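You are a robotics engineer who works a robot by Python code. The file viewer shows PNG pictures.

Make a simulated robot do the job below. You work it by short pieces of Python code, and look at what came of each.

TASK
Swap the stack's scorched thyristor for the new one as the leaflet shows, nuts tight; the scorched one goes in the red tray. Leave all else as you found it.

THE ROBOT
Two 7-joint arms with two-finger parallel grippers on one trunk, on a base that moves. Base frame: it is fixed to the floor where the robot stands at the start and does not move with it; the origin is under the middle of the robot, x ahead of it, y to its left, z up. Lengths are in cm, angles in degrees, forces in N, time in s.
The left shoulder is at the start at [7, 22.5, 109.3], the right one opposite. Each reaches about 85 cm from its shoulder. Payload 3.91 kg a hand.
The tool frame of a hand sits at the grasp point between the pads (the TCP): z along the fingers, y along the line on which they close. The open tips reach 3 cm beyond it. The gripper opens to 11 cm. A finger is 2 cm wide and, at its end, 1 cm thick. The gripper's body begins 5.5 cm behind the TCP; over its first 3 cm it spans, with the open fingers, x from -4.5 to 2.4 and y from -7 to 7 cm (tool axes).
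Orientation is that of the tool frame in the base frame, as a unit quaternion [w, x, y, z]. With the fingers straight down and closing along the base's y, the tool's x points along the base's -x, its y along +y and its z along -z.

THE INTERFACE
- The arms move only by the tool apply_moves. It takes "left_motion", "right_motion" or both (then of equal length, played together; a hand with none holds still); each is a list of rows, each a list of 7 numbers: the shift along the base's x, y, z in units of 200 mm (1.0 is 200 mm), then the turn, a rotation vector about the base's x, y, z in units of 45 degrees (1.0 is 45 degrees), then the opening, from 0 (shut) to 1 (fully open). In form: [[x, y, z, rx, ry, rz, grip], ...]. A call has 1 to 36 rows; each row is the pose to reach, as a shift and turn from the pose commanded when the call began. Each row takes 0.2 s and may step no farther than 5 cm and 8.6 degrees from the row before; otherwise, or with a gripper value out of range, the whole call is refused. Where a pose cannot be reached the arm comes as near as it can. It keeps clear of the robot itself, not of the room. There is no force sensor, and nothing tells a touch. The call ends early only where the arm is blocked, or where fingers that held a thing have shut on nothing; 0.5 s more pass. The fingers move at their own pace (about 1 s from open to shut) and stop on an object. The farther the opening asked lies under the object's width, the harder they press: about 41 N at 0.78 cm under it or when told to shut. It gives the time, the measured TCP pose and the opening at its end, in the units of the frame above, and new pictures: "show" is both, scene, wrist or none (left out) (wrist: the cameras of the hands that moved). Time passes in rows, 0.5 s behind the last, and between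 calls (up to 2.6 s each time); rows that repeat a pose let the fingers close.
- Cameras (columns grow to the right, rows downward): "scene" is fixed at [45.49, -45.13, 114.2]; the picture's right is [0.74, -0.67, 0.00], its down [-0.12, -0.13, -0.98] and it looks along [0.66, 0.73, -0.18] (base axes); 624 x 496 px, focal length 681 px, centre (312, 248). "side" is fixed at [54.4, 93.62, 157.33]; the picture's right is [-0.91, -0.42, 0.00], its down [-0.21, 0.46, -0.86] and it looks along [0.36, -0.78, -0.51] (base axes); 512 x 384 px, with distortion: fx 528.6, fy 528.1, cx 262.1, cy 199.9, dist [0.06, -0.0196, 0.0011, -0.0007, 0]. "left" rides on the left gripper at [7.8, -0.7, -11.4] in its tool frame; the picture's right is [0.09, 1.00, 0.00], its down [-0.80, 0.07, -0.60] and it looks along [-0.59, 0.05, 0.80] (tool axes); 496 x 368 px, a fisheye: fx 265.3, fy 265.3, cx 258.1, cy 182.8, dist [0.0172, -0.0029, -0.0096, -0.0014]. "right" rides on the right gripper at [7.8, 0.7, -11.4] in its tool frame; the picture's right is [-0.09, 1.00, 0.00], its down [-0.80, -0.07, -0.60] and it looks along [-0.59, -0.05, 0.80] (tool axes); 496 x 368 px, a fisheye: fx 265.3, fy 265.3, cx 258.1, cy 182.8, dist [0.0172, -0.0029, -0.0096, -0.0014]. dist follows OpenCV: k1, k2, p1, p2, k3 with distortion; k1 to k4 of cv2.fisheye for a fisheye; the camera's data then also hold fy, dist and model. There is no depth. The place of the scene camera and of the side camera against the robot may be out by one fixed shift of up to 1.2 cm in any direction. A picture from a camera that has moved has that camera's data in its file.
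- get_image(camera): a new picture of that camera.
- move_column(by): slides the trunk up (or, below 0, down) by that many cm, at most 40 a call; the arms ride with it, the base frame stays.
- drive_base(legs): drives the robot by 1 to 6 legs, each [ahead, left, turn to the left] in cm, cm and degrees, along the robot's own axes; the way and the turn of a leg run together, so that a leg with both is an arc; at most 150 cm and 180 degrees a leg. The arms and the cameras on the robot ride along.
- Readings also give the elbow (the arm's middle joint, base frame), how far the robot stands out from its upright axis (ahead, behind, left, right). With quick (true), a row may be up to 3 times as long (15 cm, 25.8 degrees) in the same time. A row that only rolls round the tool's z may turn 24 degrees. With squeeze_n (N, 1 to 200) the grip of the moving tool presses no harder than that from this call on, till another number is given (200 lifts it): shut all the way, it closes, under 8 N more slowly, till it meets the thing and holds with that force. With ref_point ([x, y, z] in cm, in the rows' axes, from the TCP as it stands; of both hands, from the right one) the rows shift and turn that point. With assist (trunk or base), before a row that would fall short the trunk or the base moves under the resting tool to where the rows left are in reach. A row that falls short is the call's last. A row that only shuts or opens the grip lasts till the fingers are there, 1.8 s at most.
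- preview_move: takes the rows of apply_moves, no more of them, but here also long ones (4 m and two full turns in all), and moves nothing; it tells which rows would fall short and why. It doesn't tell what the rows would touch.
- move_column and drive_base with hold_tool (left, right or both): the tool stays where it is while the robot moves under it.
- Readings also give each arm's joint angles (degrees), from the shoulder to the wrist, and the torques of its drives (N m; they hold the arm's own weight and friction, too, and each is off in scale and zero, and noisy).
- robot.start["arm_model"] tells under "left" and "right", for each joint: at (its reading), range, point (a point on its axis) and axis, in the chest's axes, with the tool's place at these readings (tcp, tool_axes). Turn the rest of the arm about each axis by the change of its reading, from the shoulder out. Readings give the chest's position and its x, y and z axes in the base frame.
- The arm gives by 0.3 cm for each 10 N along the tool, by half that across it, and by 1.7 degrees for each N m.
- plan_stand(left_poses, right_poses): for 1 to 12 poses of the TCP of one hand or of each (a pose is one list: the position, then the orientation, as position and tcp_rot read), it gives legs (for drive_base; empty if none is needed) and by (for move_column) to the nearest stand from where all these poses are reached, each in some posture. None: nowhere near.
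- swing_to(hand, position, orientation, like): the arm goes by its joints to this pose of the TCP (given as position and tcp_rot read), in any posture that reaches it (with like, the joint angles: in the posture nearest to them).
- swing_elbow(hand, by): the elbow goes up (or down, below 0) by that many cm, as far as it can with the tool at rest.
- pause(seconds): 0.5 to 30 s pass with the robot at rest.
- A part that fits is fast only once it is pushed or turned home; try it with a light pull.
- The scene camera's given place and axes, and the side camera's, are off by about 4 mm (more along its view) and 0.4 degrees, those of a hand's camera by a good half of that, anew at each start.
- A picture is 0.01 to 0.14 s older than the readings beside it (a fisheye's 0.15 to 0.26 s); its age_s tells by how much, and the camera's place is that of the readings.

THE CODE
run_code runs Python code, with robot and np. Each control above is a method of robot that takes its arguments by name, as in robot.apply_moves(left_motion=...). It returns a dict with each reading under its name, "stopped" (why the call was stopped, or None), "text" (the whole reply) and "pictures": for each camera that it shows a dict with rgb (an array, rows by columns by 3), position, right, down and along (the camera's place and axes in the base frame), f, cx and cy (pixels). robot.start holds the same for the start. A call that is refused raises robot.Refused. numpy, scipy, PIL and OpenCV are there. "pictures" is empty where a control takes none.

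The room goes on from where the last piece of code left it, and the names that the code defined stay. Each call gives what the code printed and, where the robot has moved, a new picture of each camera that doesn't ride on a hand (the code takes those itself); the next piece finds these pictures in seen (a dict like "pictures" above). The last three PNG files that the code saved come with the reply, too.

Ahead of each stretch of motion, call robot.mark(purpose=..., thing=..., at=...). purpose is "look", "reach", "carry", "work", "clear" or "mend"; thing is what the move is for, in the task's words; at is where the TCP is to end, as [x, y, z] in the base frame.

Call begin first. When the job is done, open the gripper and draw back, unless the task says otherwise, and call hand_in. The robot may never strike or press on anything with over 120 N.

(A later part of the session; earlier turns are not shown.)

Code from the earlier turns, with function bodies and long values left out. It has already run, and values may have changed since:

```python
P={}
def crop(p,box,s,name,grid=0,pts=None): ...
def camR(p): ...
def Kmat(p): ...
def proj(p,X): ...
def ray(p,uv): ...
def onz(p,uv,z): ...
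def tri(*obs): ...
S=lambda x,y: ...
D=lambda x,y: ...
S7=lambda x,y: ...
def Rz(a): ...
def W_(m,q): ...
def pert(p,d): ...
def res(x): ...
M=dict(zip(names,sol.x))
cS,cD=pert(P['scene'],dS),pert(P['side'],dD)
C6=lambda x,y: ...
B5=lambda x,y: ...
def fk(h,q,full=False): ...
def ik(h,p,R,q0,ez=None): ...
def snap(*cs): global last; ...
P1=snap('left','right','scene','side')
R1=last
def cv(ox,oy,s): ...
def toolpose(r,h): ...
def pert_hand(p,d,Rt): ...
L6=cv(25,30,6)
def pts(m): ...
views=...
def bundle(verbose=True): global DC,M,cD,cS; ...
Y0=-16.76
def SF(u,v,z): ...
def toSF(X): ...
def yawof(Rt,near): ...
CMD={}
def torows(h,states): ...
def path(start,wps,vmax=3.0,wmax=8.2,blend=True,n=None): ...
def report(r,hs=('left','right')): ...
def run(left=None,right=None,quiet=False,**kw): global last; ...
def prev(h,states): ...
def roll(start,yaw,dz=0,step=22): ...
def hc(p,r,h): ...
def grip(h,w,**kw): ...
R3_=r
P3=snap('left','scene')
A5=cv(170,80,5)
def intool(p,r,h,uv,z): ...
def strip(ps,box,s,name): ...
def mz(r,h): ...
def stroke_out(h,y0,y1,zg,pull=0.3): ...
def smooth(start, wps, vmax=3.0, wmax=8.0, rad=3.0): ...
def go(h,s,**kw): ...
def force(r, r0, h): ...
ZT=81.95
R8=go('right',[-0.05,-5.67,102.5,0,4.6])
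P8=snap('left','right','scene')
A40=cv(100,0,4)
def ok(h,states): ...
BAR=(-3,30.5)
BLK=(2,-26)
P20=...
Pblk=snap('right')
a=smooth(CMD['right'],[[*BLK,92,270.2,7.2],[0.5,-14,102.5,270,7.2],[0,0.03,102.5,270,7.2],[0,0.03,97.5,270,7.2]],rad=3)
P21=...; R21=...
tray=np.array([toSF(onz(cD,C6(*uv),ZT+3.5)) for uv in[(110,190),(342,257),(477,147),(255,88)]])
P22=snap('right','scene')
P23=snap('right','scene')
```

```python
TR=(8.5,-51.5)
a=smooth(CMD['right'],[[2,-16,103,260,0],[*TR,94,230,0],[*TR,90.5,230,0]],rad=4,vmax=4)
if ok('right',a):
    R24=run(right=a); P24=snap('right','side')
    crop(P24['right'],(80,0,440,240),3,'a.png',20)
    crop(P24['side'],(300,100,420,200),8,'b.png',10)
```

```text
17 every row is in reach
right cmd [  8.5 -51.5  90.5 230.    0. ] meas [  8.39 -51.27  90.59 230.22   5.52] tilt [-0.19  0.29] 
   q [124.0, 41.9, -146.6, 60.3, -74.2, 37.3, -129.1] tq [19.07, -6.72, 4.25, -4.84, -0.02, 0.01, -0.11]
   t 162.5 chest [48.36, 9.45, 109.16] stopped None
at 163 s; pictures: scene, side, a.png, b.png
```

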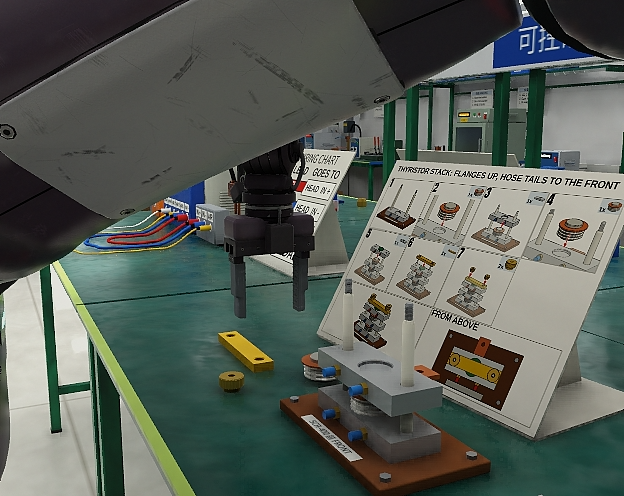

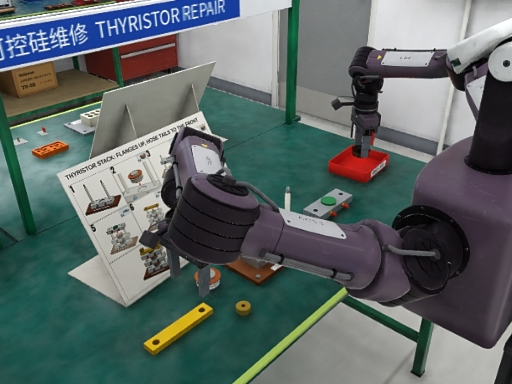

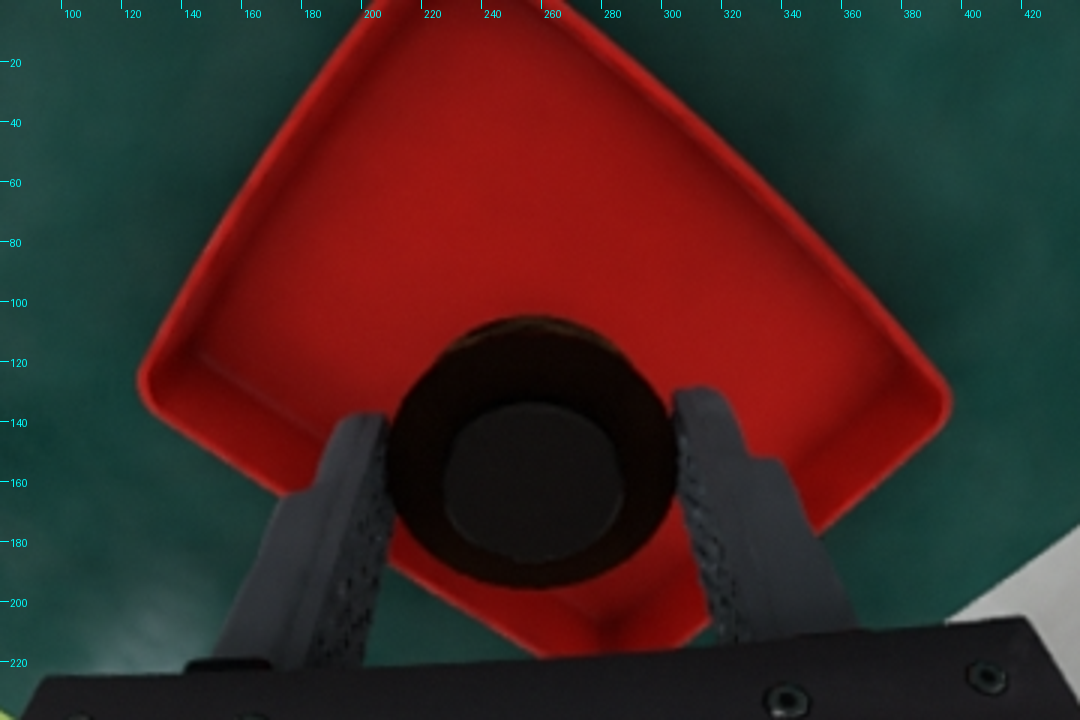

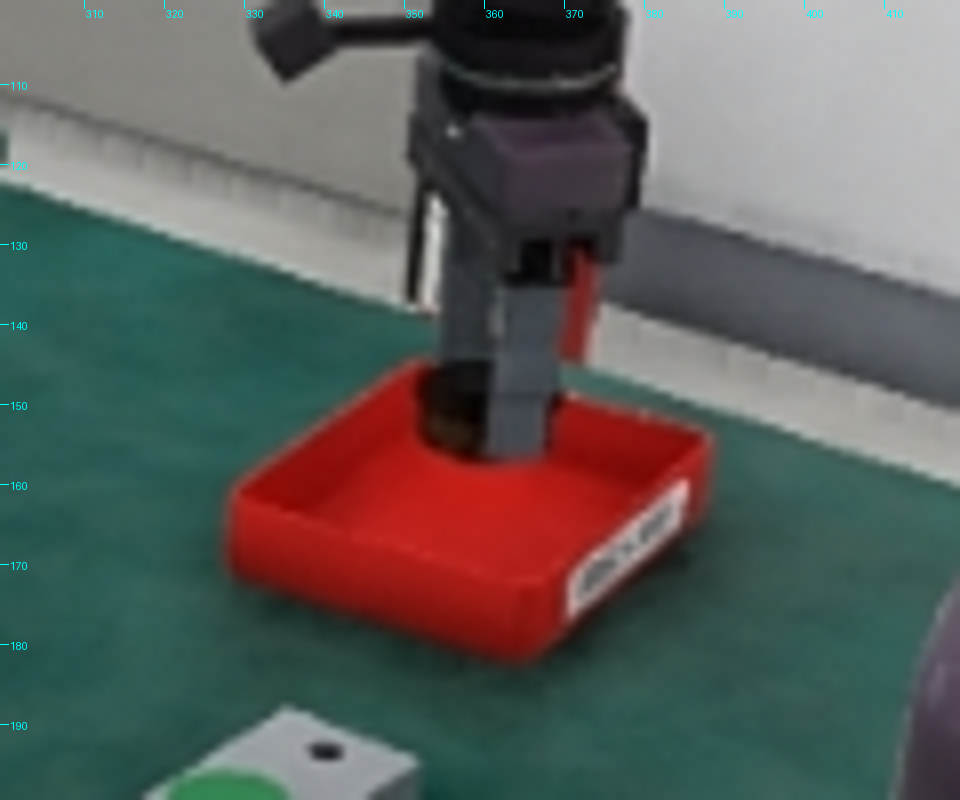

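```python
a=path(CMD['right'],[[*TR,86.15,230,0]],vmax=1.5)
if ok('right',a):
    R25=run(right=a); print(force(R25,R24,'right')); P25=snap('right')
    strip([P24['right'],P25['right']],(160,60,350,230),3,'a.png')
A3=cv(0,0,3)
NEW=tri((hc(P1['left'],R1,'left'),L6(1483,525)),(cD,D(180,829)),(hc(P8['left'],R8,'left'),A3(996,306))); print(toSF(NEW[0]),NEW[1])
print(toSF(onz(hc(P1['left'],R1,'left'),L6(1483,525),84.95)),toSF(onz(hc(P8['left'],R8,'left'),A3(996,306),84.95)))
```

```text
5 every row is in reach
right cmd [  8.5  -51.5   86.15 230.     0.  ] meas [  8.49 -51.35  86.51 230.     5.52] tilt [-0.03  0.25] 
   q [117.8, 45.1, -140.5, 60.6, -72.6, 31.4, -128.3] tq [15.52, -6.13, 3.7, -3.02, 0.36, -0.04, -0.11]
   t 163.9 chest [48.18, 9.41, 109.34] stopped None
[-1.66 -0.94  8.13]
[ 2.76 17.73 84.93] [array([ 0.7, -0. ]), array([0.4, 0.3]), array([0.8, 0.7])]
[ 2.77 17.63 84.95] [ 2.64 17.81 84.95]
at 164 s; pictures: scene, side, a.png
```

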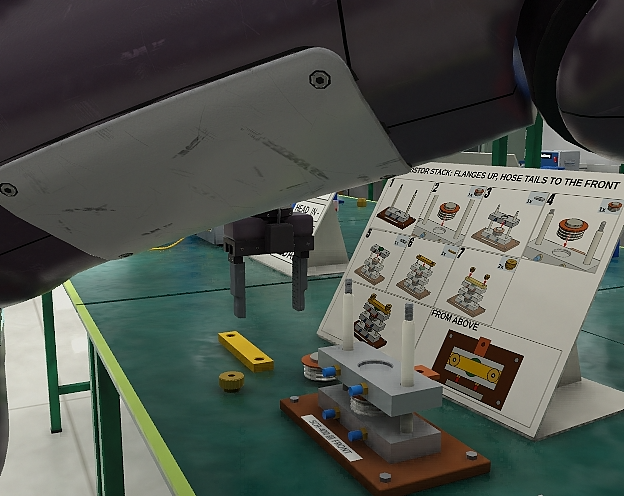

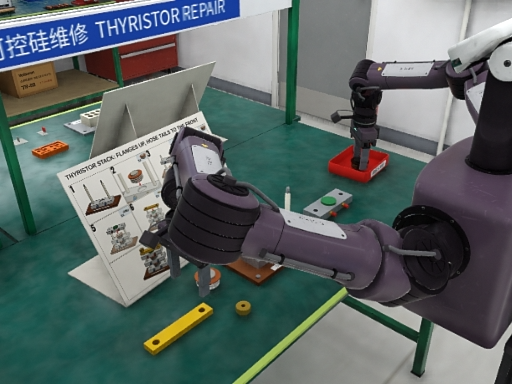

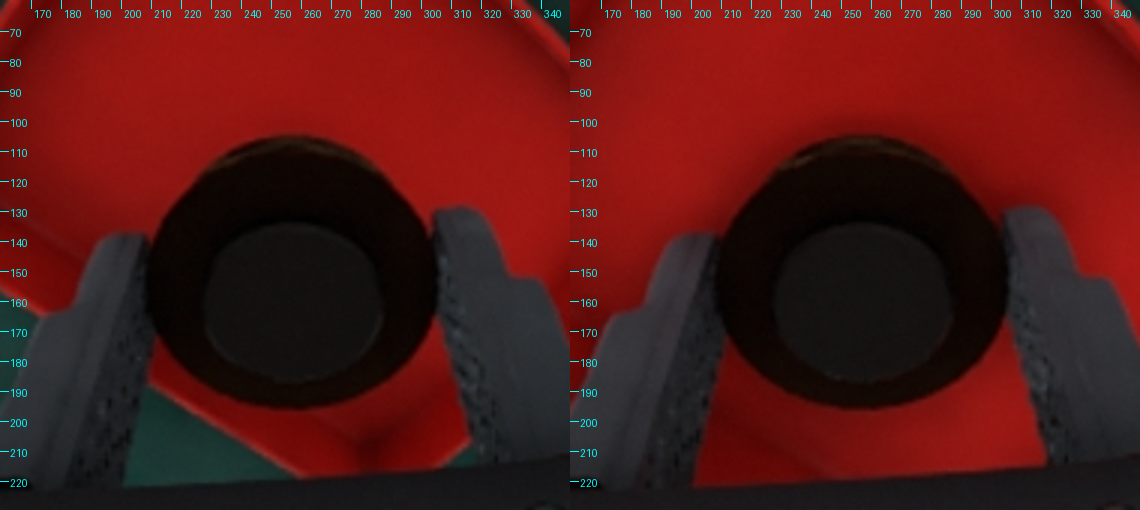

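```python
robot.mark(purpose='clear',thing='scorched thyristor',at=list(SF(*BLK,91)))
grip('right',7.2,quiet=True)
a=smooth(CMD['right'],[[*TR,92.5,230,7.2],[*BLK,91,270.2,7.4]],rad=2.5,vmax=4)
if ok('right',a):
    R26=run(right=a)
    robot.mark(purpose='reach',thing='new thyristor',at=list(SF(2.72,17.7,85.9)))
    R27=go('left',[2.78,17.62,89.5,-90,7.4]); P27=snap('left','scene','right')
    crop(P27['left'],(100,0,440,230),4,'a.png',10)
    crop(P27['scene'],(260,280,400,400),7,'b.png',10)
```

```text
10 every row is in reach
right cmd [  2.  -26.   91.  270.2   7.4] meas [  1.69 -25.75  91.02 269.93   7.25] tilt [0. 0.] 
   q [127.2, 38.2, -125.9, 100.9, -73.7, 25.6, -122.7] tq [15.17, -3.0, 5.85, -3.38, 0.16, 0.03, -0.16]
   t 167.4 chest [48.23, 9.46, 109.36] stopped None
left cmd [  2.78  17.62  89.5  -90.     7.4 ] meas [  2.62  17.7   89.47 -89.91   7.35] tilt [-0.09  0.07] 
   q [125.0, 38.1, -126.9, 99.0, -72.4, 24.2, 56.0] tq [16.74, -3.25, 7.28, -3.19, -0.01, 0.16, -0.14]
   t 169.9 chest [48.36, 9.46, 109.36] stopped None
at 170 s; pictures: scene, side, a.png, b.png
```

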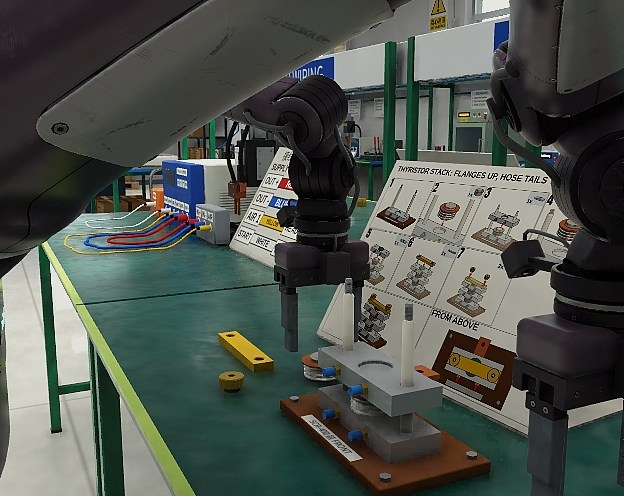

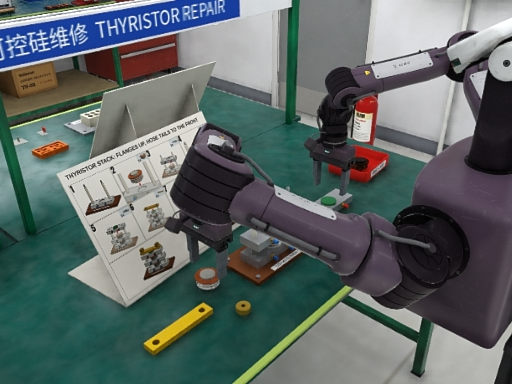

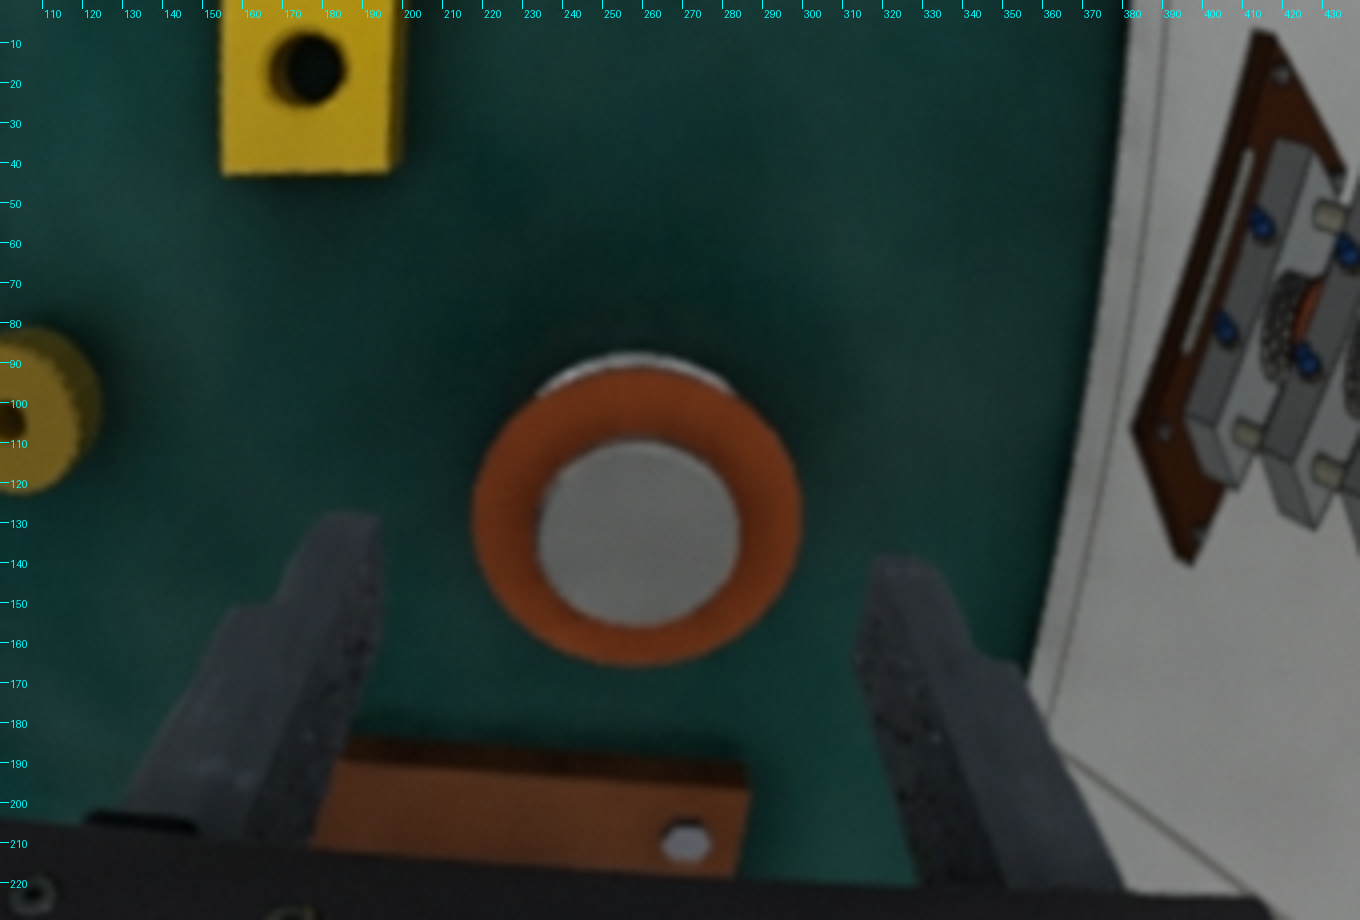

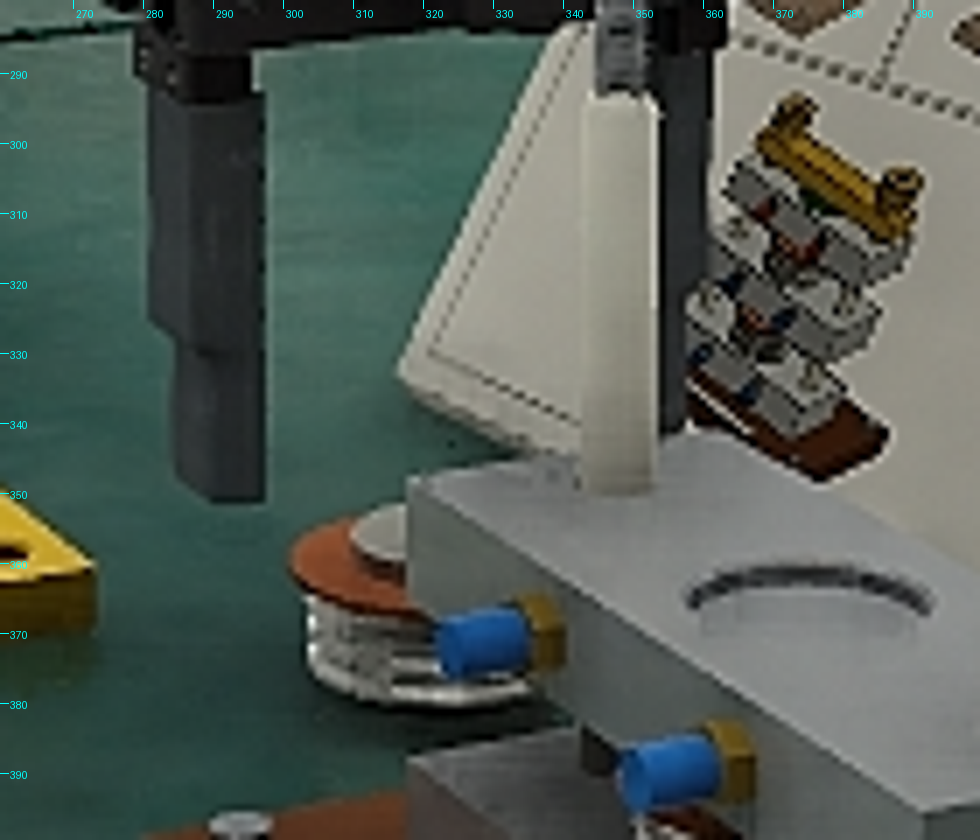

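```python
biasL=intool(P3['left'],R3_,'left',A5(430,394),M['zn']); o=intool(P27['left'],R27,'left',A40(639,534),84.95); print(biasL,o)
du=o[1]-biasL[1]; dv=o[0]-biasL[0]*.5; print(du,dv)
NW=(2.78+du,17.62+dv)
go('left',[*NW,85.9,-90,6.9])
R28=grip('left',0,squeeze_n=40); P28=snap('left','scene')
robot.mark(purpose='carry',thing='new thyristor',at=list(SF(0,0.08,93.3)))
a=smooth(CMD['left'],[[*NW,95,-90,0],[1.5,13.5,103.5,-90,0],[0.08,0.02,103.5,-90,0],[0.08,0.02,99,-90,0]],rad=2.2)
print(np.array(a)[:,:3])
if ok('left',a):
    R29=run(left=a); P29=snap('left','scene')
    strip([P28['left'],P29['left']],(160,0,350,230),4,'a.png')
    crop(P29['scene'],(310,260,470,390),7,'b.png',10)
```

```text
[-0.09 -0.11  1.61] [0.19 0.15 4.52]
0.2612105018675282 0.23854078621120356
left cmd [  3.04  17.86  85.9  -90.     6.9 ] meas [  2.91  17.97  85.94 -90.07   7.06] tilt [-0.18  0.14] 
   q [120.7, 38.1, -127.7, 98.2, -69.4, 20.9, 56.0] tq [16.48, -2.18, 7.38, -2.38, 0.21, -0.02, -0.04]
   t 171.0 chest [48.38, 9.46, 109.36] stopped None
left cmd [  3.04  17.86  85.9  -90.     0.  ] meas [  2.9   17.98  85.89 -90.07   5.5 ] tilt [-0.32 -0.05] 
   q [120.6, 38.3, -127.6, 98.2, -69.3, 20.8, 55.9] tq [17.0, -2.78, 7.34, -2.79, 0.08, -0.1, -0.07]
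   t 172.3 chest [48.38, 9.43, 109.36] stopped None
[[  3.04  17.86  86.89]
 [  3.04  17.86  88.86]
 [  3.04  17.86  91.82]
 [  2.96  17.64  94.77]
 [  2.59  16.58  97.49]
 [  2.12  15.25 100.09]
 [  1.64  13.73 102.58]
 [  1.24  11.04 103.5 ]
 [  0.93   8.1  103.5 ]
 [  0.62   5.15 103.5 ]
 [  0.31   2.21 103.5 ]
 [  0.09   0.07 101.96]
 [  0.08   0.02  99.99]
 [  0.08   0.02  99.  ]]
14 every row is in reach
left cmd [  0.08   0.02  99.   -90.     0.  ] meas [  0.16  -0.04  98.89 -89.98   5.5 ] tilt [-0.16 -0.02] 
   q [136.4, 12.5, -120.9, 94.3, -67.9, 43.3, 78.0] tq [16.43, 3.16, 6.02, -5.2, 0.2, 0.07, -0.15]
   t 175.5 chest [48.3, 9.27, 109.38] stopped None
at 175 s; pictures: scene, side, a.png, b.png
```

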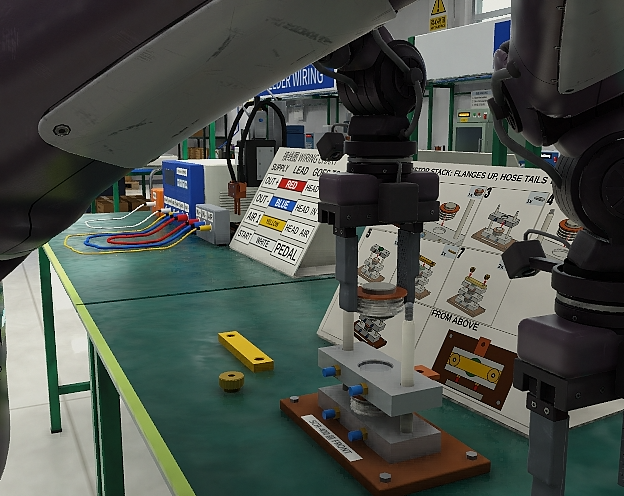

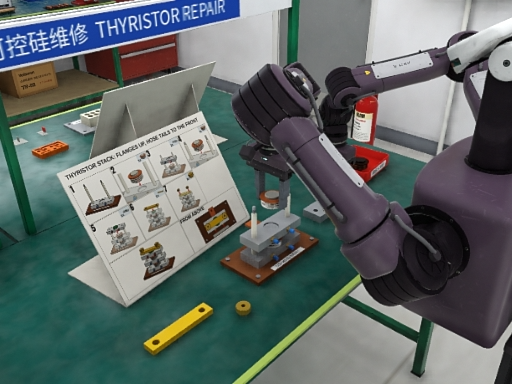

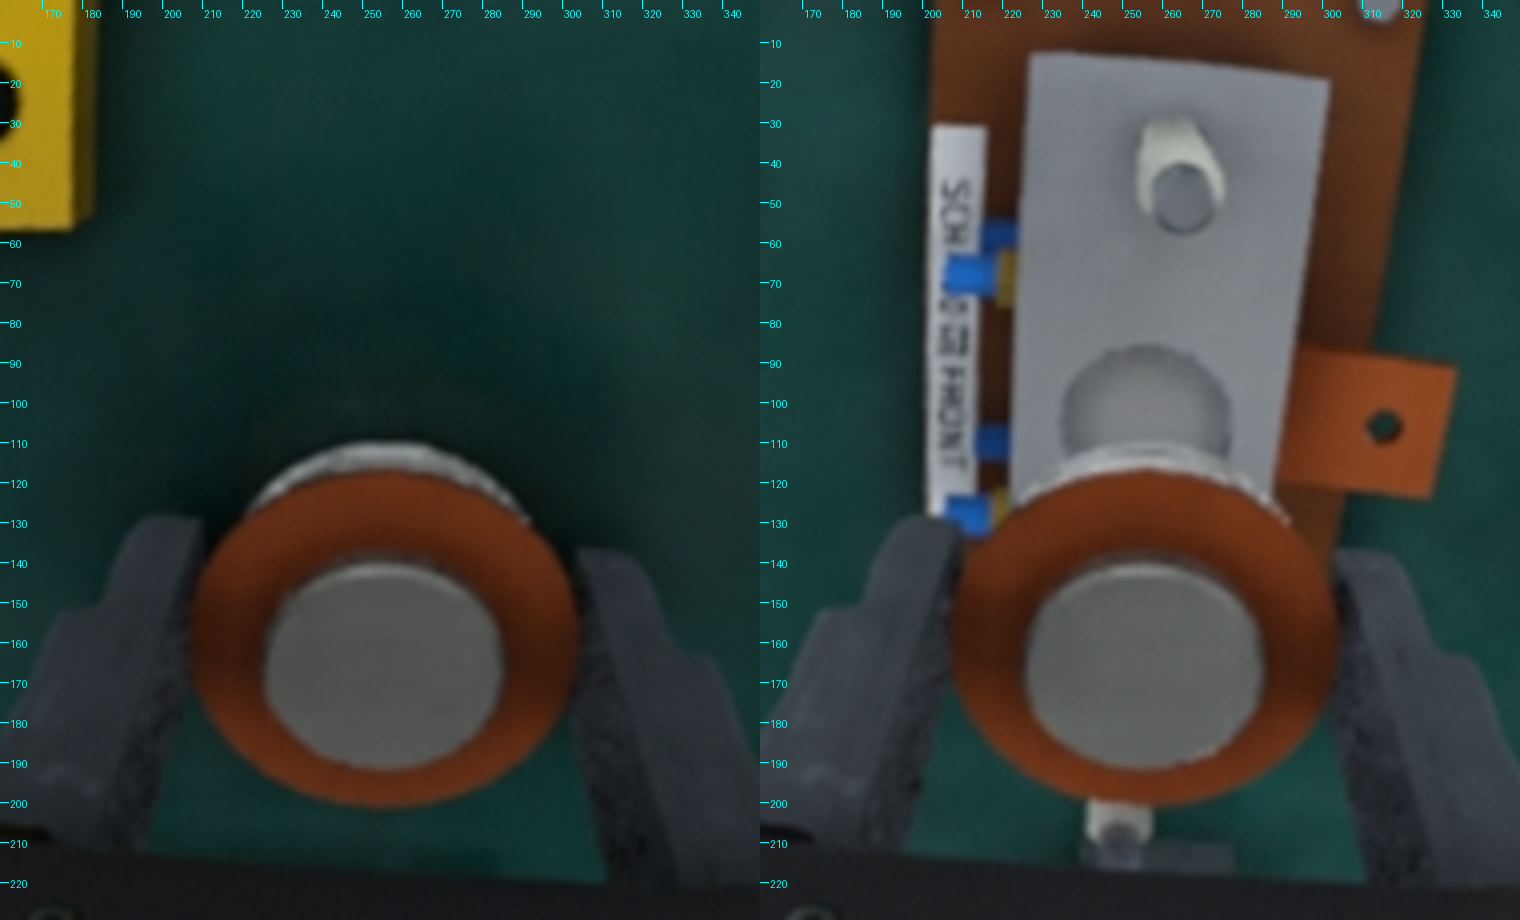

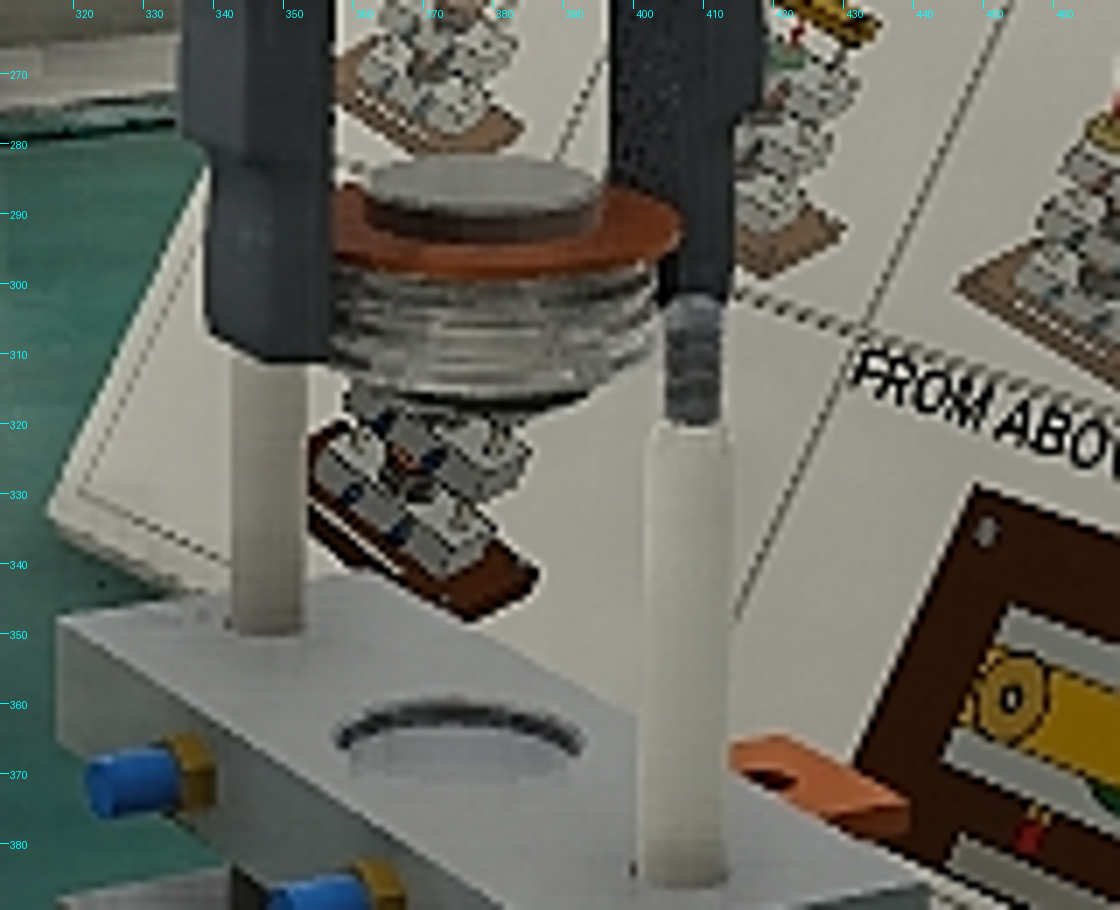

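```python
E4=lambda x,y:cv(160,0,4)(x-760,y)
def circ(Pn):
    Pn=np.array(Pn)[:,:2]; A=np.c_[2*Pn,np.ones(len(Pn))]; s=np.linalg.lstsq(A,(Pn**2).sum(1),rcond=None)[0]; return s[:2],np.sqrt(s[2]+s[:2]@s[:2])
zt_=R29['left_position'][2]
for dz in(0.85,0.95,1.05):
    print('pole',dz,circ([intool(P29['left'],R29,'left',E4(*uv),zt_-dz) for uv in[(1024,668),(1265,668),(1144,564),(1144,769)]]))
print('flange',circ([intool(P29['left'],R29,'left',E4(*uv),zt_-1.42) for uv in[(949,640),(1340,640),(1144,808)]]))
print('seat',circ([intool(P29['left'],R29,'left',E4(*uv),89.83) for uv in[(1059,425),(1233,425),(1146,342)]]))
print('corners',[intool(P29['left'],R29,'left',E4(*uv),89.83) for uv in[(1030,53),(1330,80)]])
print('stud',intool(P29['left'],R29,'left',E4(1184,201),97.75))
B7=cv(310,260,7)
def lateral(uv,v=0.08):  # u of a scene pixel in the plane v=const
    d=ray(cS,uv)@Rz(Y0); o=toSF(cS['position']); return o+d*(v-o[1])/d[1]
print('scene pole',lateral(B7(482,183)),'seat',lateral(B7(459,740)),'old pole',lateral(B7(461,572)))
```

```text
pole 0.85 (array([-0.21, -0.31]), np.float64(1.6762084107353385))
pole 0.95 (array([-0.27, -0.31]), np.float64(1.689883038009711))
pole 1.05 (array([-0.34, -0.3 ]), np.float64(1.7035576652840823))
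flange (array([-0.32, -0.31]), np.float64(2.8105790922556952))
seat (array([ 0.43, -0.39]), np.float64(1.7593251957046074))
corners [array([ 7.68, -3.09,  9.07]), array([7.69, 2.35, 9.05])]
stud [ 6.1  -0.39  1.14]
scene pole [ 0.23  0.08 98.08] seat [-0.03  0.08 89.82] old pole [-0.03  0.08 92.36]
at 175 s; pictures: none, as the robot has not moved
```

```python
CT={}
for h in('left','right'):
    r=robot.get_image(camera=h); p=r['pictures'][h]; print([k for k in r.keys()][:6])
    s=1 if h=='left' else -1
    T,Rt=toolpose(robot.start,h); p0=P[h]
    q=dict(p0); q['position']=np.array([7.8,-0.7*s,-11.4])
    q['right']=np.array([0.0888*s,0.996,0]); q['down']=np.array([-0.7993,0.0713*s,-0.5967]); q['along']=np.array([-0.5943,0.053*s,0.8025])
    print((p0['position']-T)@Rt,[p0[k]@Rt*100 for k in('right','down','along')])
    CT[h]=pert(q,DC[h]); print(toSF(p['position']))
def tl(h,uv,dz): return onz(CT[h],uv,dz)
print('nutL',tl('left',A5(430,394),1.61),'nutR',tl('right',(257,158),1.65))
for dz in(0.85,0.95,1.05): print('pole',dz,circ([tl('left',E4(*uv),dz) for uv in[(1024,668),(1265,668),(1144,564),(1144,769)]]))
print('old pole',circ([tl('right',cv(160,0,4)(*uv),1.0) for uv in[(268,645),(509,645),(388,536),(388,748)]]))
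zt_=98.95
print('seat',circ([tl('left',E4(*uv),zt_-89.83) for uv in[(1059,425),(1233,425),(1146,342)]]))
print('corners',[tl('left',E4(*uv),zt_-89.83) for uv in[(1030,53),(1330,80)]])
print('stud',tl('left',E4(1184,201),zt_-97.75))
print('lug hole',tl('left',E4(1384,427),zt_-89.0))
# the same features seen by the right hand with the old thyristor in its seat
print('R: corners',[tl('right',A40(*uv),97.55-89.83) for uv in[(433,94),(766,64),(538,785),(783,770)]],'pole',tl('right',A40(635,524),97.55-92.42),'lug',tl('right',A40(895,429),97.55-89.0))
```

```text
['stopped', 'text', 'taken', 'pictures']
[  7.74  -0.68 -11.43] [array([ 9.12, 99.58,  0.07]), array([-79.91,   7.36, -59.67]), array([-59.43,   5.39,  80.24])]
[ -0.75   7.76 110.36]
['stopped', 'text', 'taken', 'pictures']
[  7.9    0.78 -11.44] [array([-8.84, 99.61,  0.23]), array([-79.94,  -6.94, -59.67]), array([-59.42,  -5.46,  80.25])]
[  2.42 -18.04 102.47]
nutL [-0.09 -0.09  1.61] nutR [-0.13  0.02  1.65]
pole 0.85 (array([-0.24, -0.07]), np.float64(1.6737403211729573))
pole 0.95 (array([-0.3 , -0.07]), np.float64(1.6874731112505237))
pole 1.05 (array([-0.37, -0.06]), np.float64(1.7012059013280911))
old pole (array([0.03, 0.01]), np.float64(1.6658577929756153))
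seat (array([ 0.33, -0.14]), np.float64(1.7611419100437862))
corners [array([ 7.59, -2.85,  9.12]), array([7.6 , 2.59, 9.12])]
stud [ 6.05 -0.15  1.2 ]
lug hole [0.53 4.93 9.95]
R: corners [array([ 7.3 , -2.66,  7.72]), array([7.28, 2.94, 7.72]), array([-7.66, -2.78,  7.72]), array([-7.72,  2.88,  7.72])] pole [-0.06  0.11  5.13] lug [0.06 5.32 8.55]
at 175 s; pictures: none, as the robot has not moved
```

```python
R30=go('left',[0.03,0.47,94.1,-90,0],vmax=2); P30=snap('left','scene')
crop(P30['left'],(160,0,360,230),5,'a.png',10)
strip([P21['scene'],P30['scene']],(330,310,420,385),9,'b.png')
```

```text
left cmd [  0.03   0.47  94.1  -90.     0.  ] meas [ -0.04   0.52  94.04 -90.07   5.5 ] tilt [-0.16 -0.02] 
   q [131.7, 13.7, -122.7, 97.7, -63.6, 37.0, 81.0] tq [16.73, 2.55, 6.34, -5.16, 0.05, 0.17, -0.13]
   t 176.8 chest [48.29, 9.27, 109.36] stopped None
at 177 s; pictures: scene, side, a.png, b.png
```

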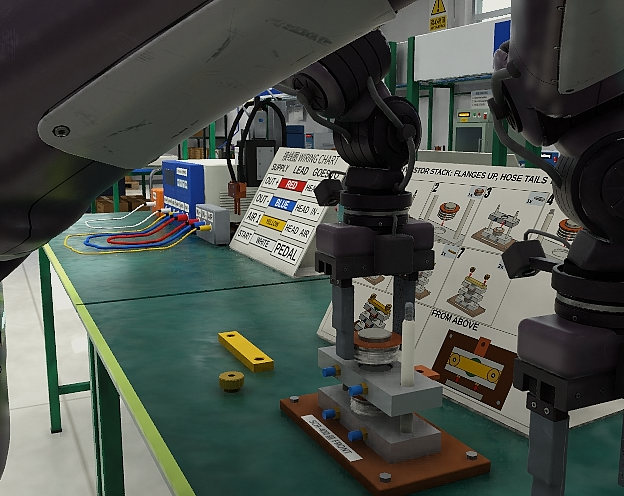

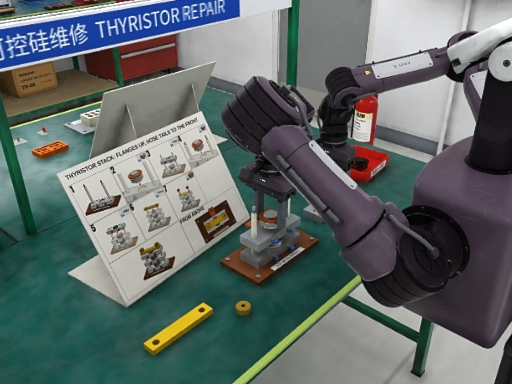

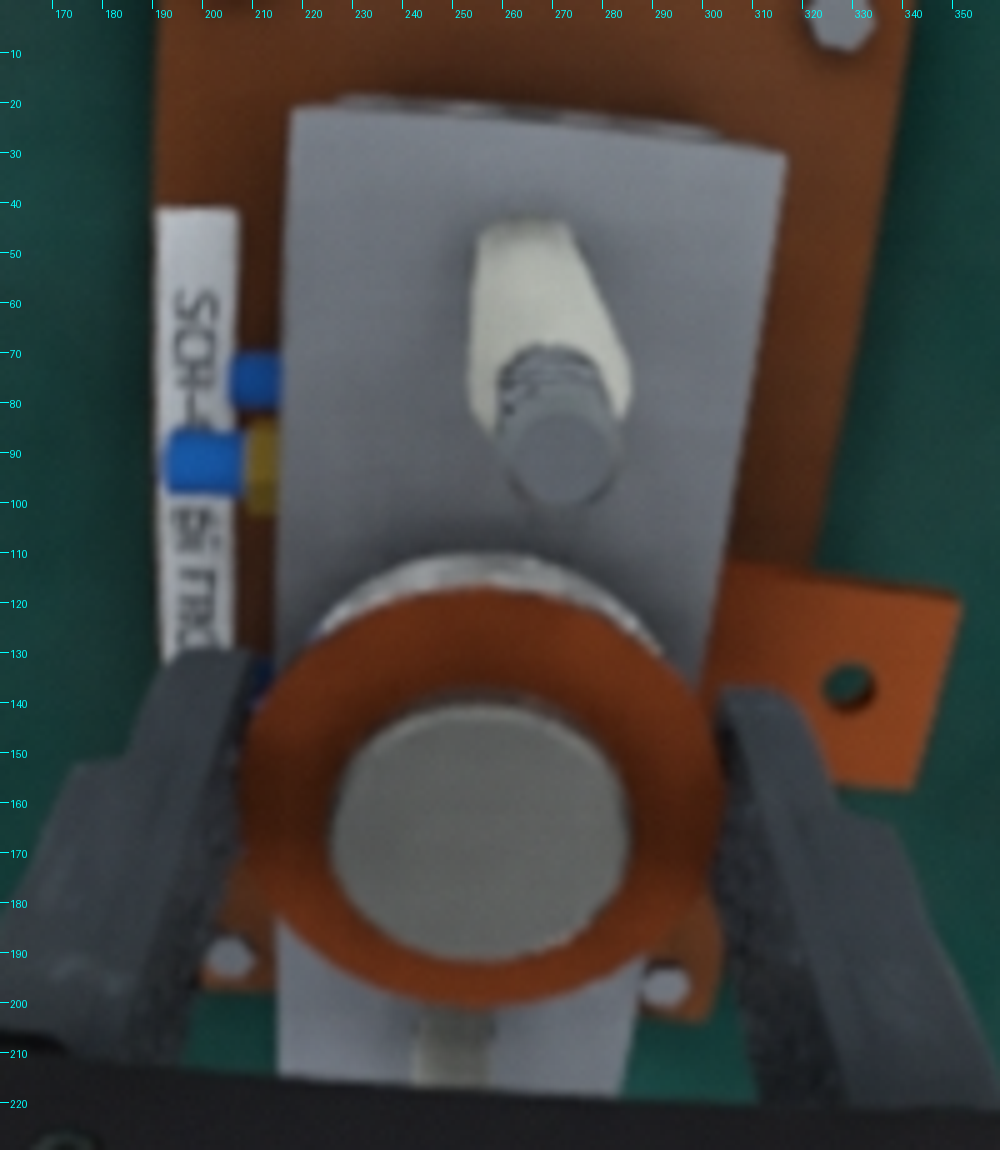

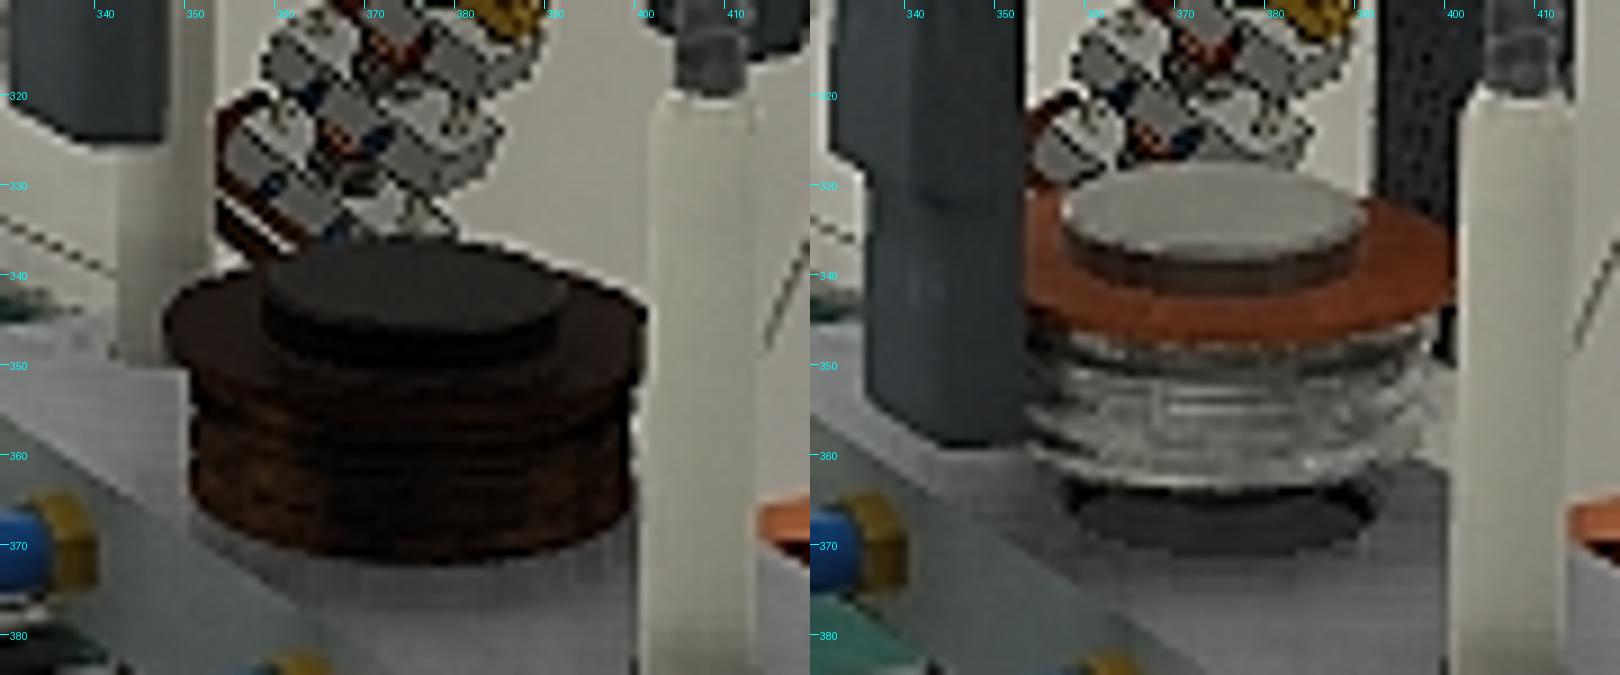

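```python
F5=cv(160,0,5); z=94.07
print('corners',[tl('left',F5(*uv),z-89.83) for uv in[(292,110),(788,155)]])
print('edges',[tl('left',F5(*uv),z-89.83) for uv in[(277,600),(718,600),(277,1060),(625,1060)]])
print('stud',tl('left',F5(560,458),z-97.75),'lug',tl('left',F5(848,687),z-89.0))
print('pole',circ([tl('left',F5(*uv),.97) for uv in[(330,836),(631,836),(480,704),(480,963)]]))
G4=cv(160,0,4); z=93.41
print('R22 corners',[tl('right',G4(*uv),z-89.83) for uv in[(132,104),(553,60)]],'stud',tl('right',G4(318,338),z-97.75),'lug',tl('right',G4(703,504),z-89.0))
```

```text
corners [array([ 7.11, -2.8 ,  4.24]), array([7.14, 2.75, 4.24])]
edges [array([ 1.  , -2.79,  4.24]), array([1.49, 2.8 , 4.24]), array([-6.94, -2.84,  4.24]), array([-6.44,  2.74,  4.24])]
stud [ 5.5  -0.05 -3.68] lug [0.06 5.06 5.07]
pole (array([-0.32, -0.07]), np.float64(1.6995095226572703))
R22 corners [array([ 7.37, -2.76,  3.58]), array([7.4 , 2.81, 3.58])] stud [ 5.81  0.07 -4.34] lug [0.3  5.21 4.41]
at 177 s; pictures: none, as the robot has not moved
```

```python
R31=run(left=[np.array([0.13,0.47,z,-90,0]) for z in(93.9,93.6,93.35,93.12)]); P31=snap('left','scene')
print(force(R31,R30,'left'))
strip([P30['left'],P31['left']],(180,60,340,230),4,'a.png')
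strip([P21['scene'],P31['scene']],(330,310,420,385),9,'b.png')
```

```text
left cmd [  0.13   0.47  93.12 -90.     0.  ] meas [ -0.     0.5   93.16 -90.07   5.5 ] tilt [-0.41  0.02] 
   q [130.6, 13.5, -122.9, 97.5, -63.1, 36.2, 81.1] tq [15.47, 2.96, 5.06, -5.06, 0.0, -0.36, -0.14]
   t 177.9 chest [48.13, 9.39, 109.29] stopped None
[-2.55 -0.67  4.06]
at 178 s; pictures: scene, side, a.png, b.png
```

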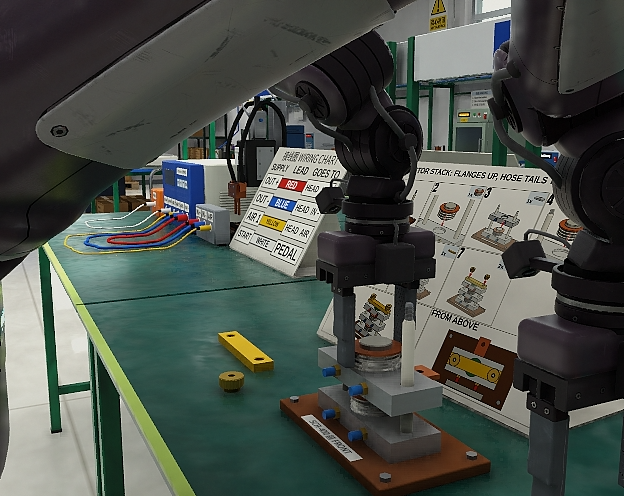

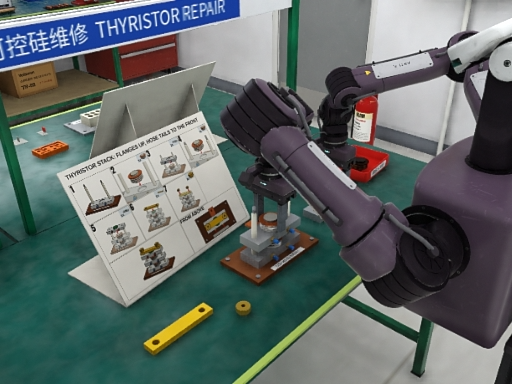

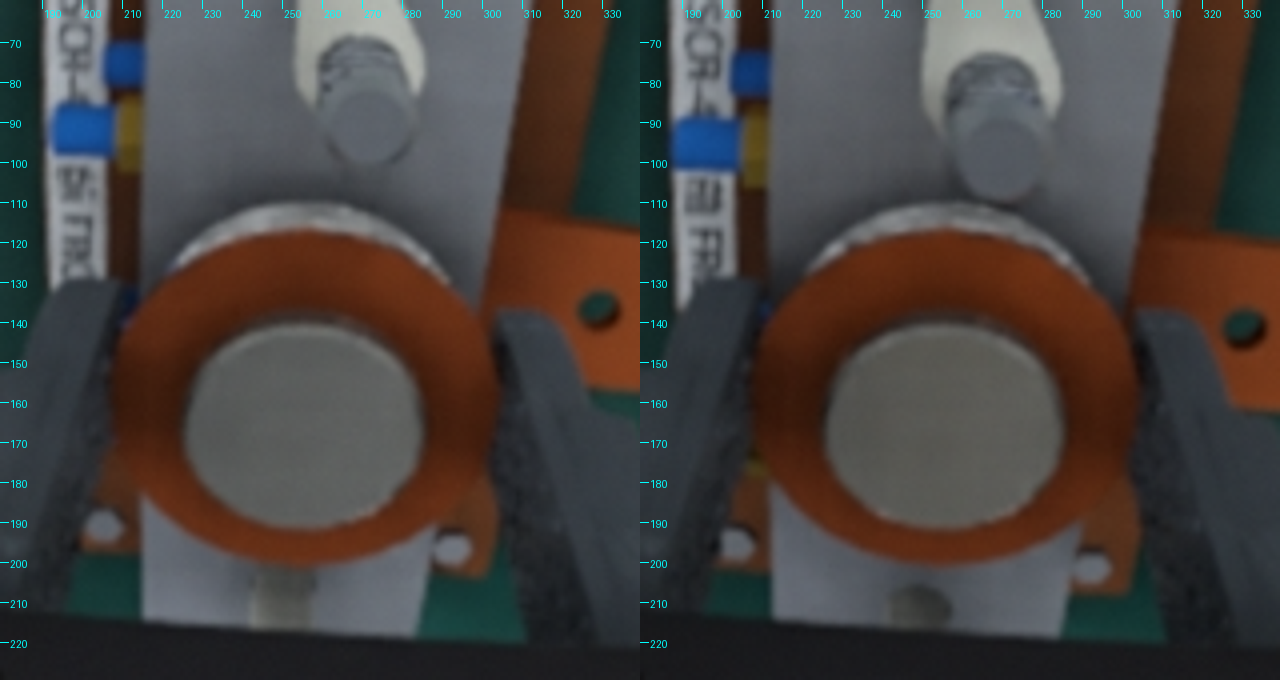

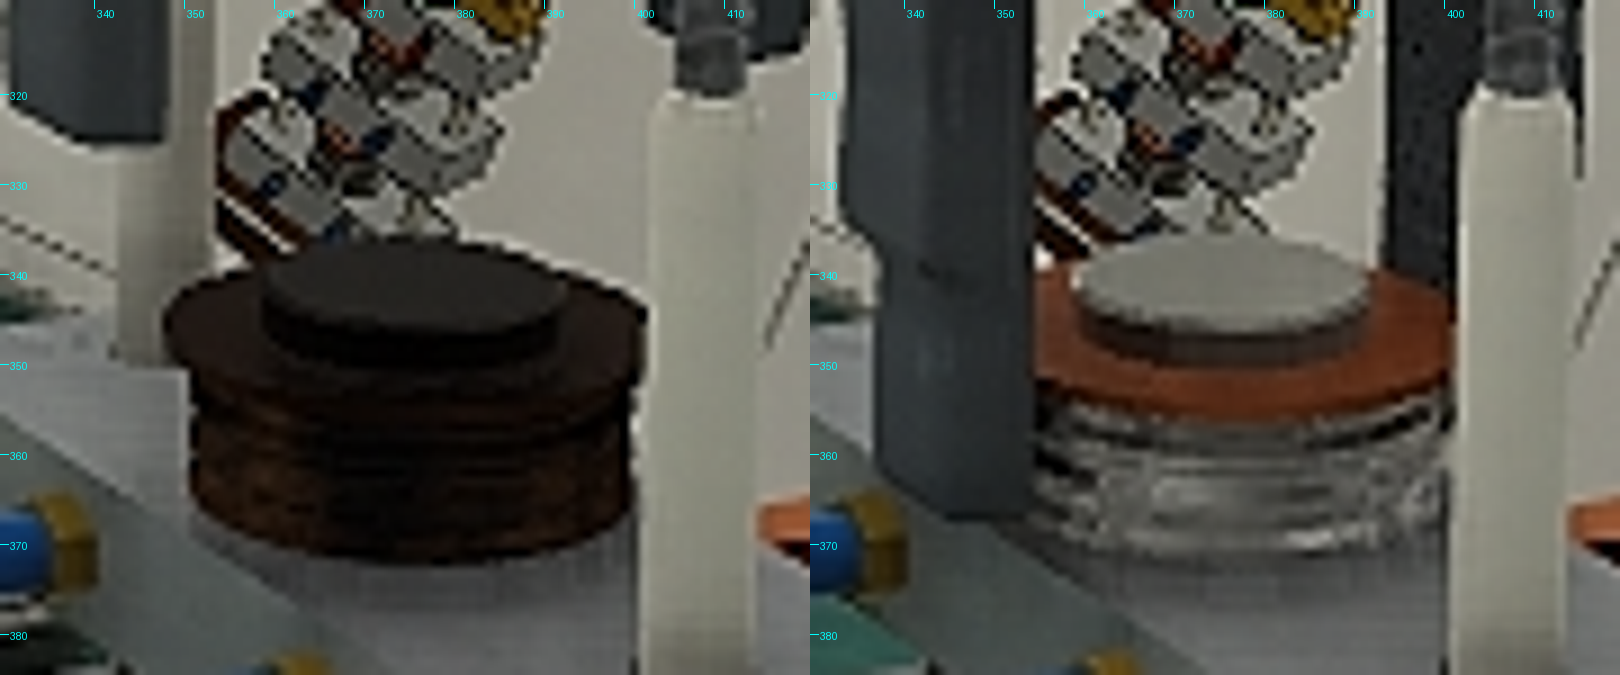

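```python
robot.mark(purpose='clear',thing='new thyristor',at=list(SF(*BAR,89.5)))
grip('left',7.2,quiet=True)
a=smooth(CMD['left'],[[0.13,0.47,102.3,-90,7.2],[-1,15,102,-90,6],[*BAR,92,-90,4.6],[*BAR,89.5,-90,4.6]],rad=2.5,vmax=3.5)
if ok('left',a):
    R32=run(left=a); P32=snap('left','scene')
    strip([P21['scene'],P32['scene']],(330,310,420,385),9,'b.png')
    robot.mark(purpose='reach',thing='top cooler block',at=list(SF(*BLK,85.2)))
    R33=go('right',[*BLK,85.2,270.2,7.2],vmax=2); P33=snap('right')
    strip([P20['right'],P33['right']],(160,0,350,230),4,'a.png')
```

```text
15 every row is in reach
left cmd [ -3.   30.5  89.5 -90.    4.6] meas [ -3.19  30.56  89.4  -90.23   4.64] tilt [0.23 0.12] 
   q [142.0, 57.9, -144.4, 108.2, -75.1, 21.0, 40.5] tq [12.15, -8.32, 7.44, -2.44, 0.17, 0.09, -0.05]
   t 183.3 chest [48.24, 9.47, 109.28] stopped None
right cmd [  2.  -26.   85.2 270.2   7.2] meas [  1.94 -26.    85.24 270.34   7.25] tilt [0. 0.] 
   q [121.1, 38.1, -128.6, 100.7, -67.6, 20.2, -121.9] tq [16.11, -3.53, 5.71, -2.29, 0.14, -0.02, -0.06]
   t 185.4 chest [48.25, 9.47, 109.32] stopped None
at 185 s; pictures: scene, side, b.png, a.png
```

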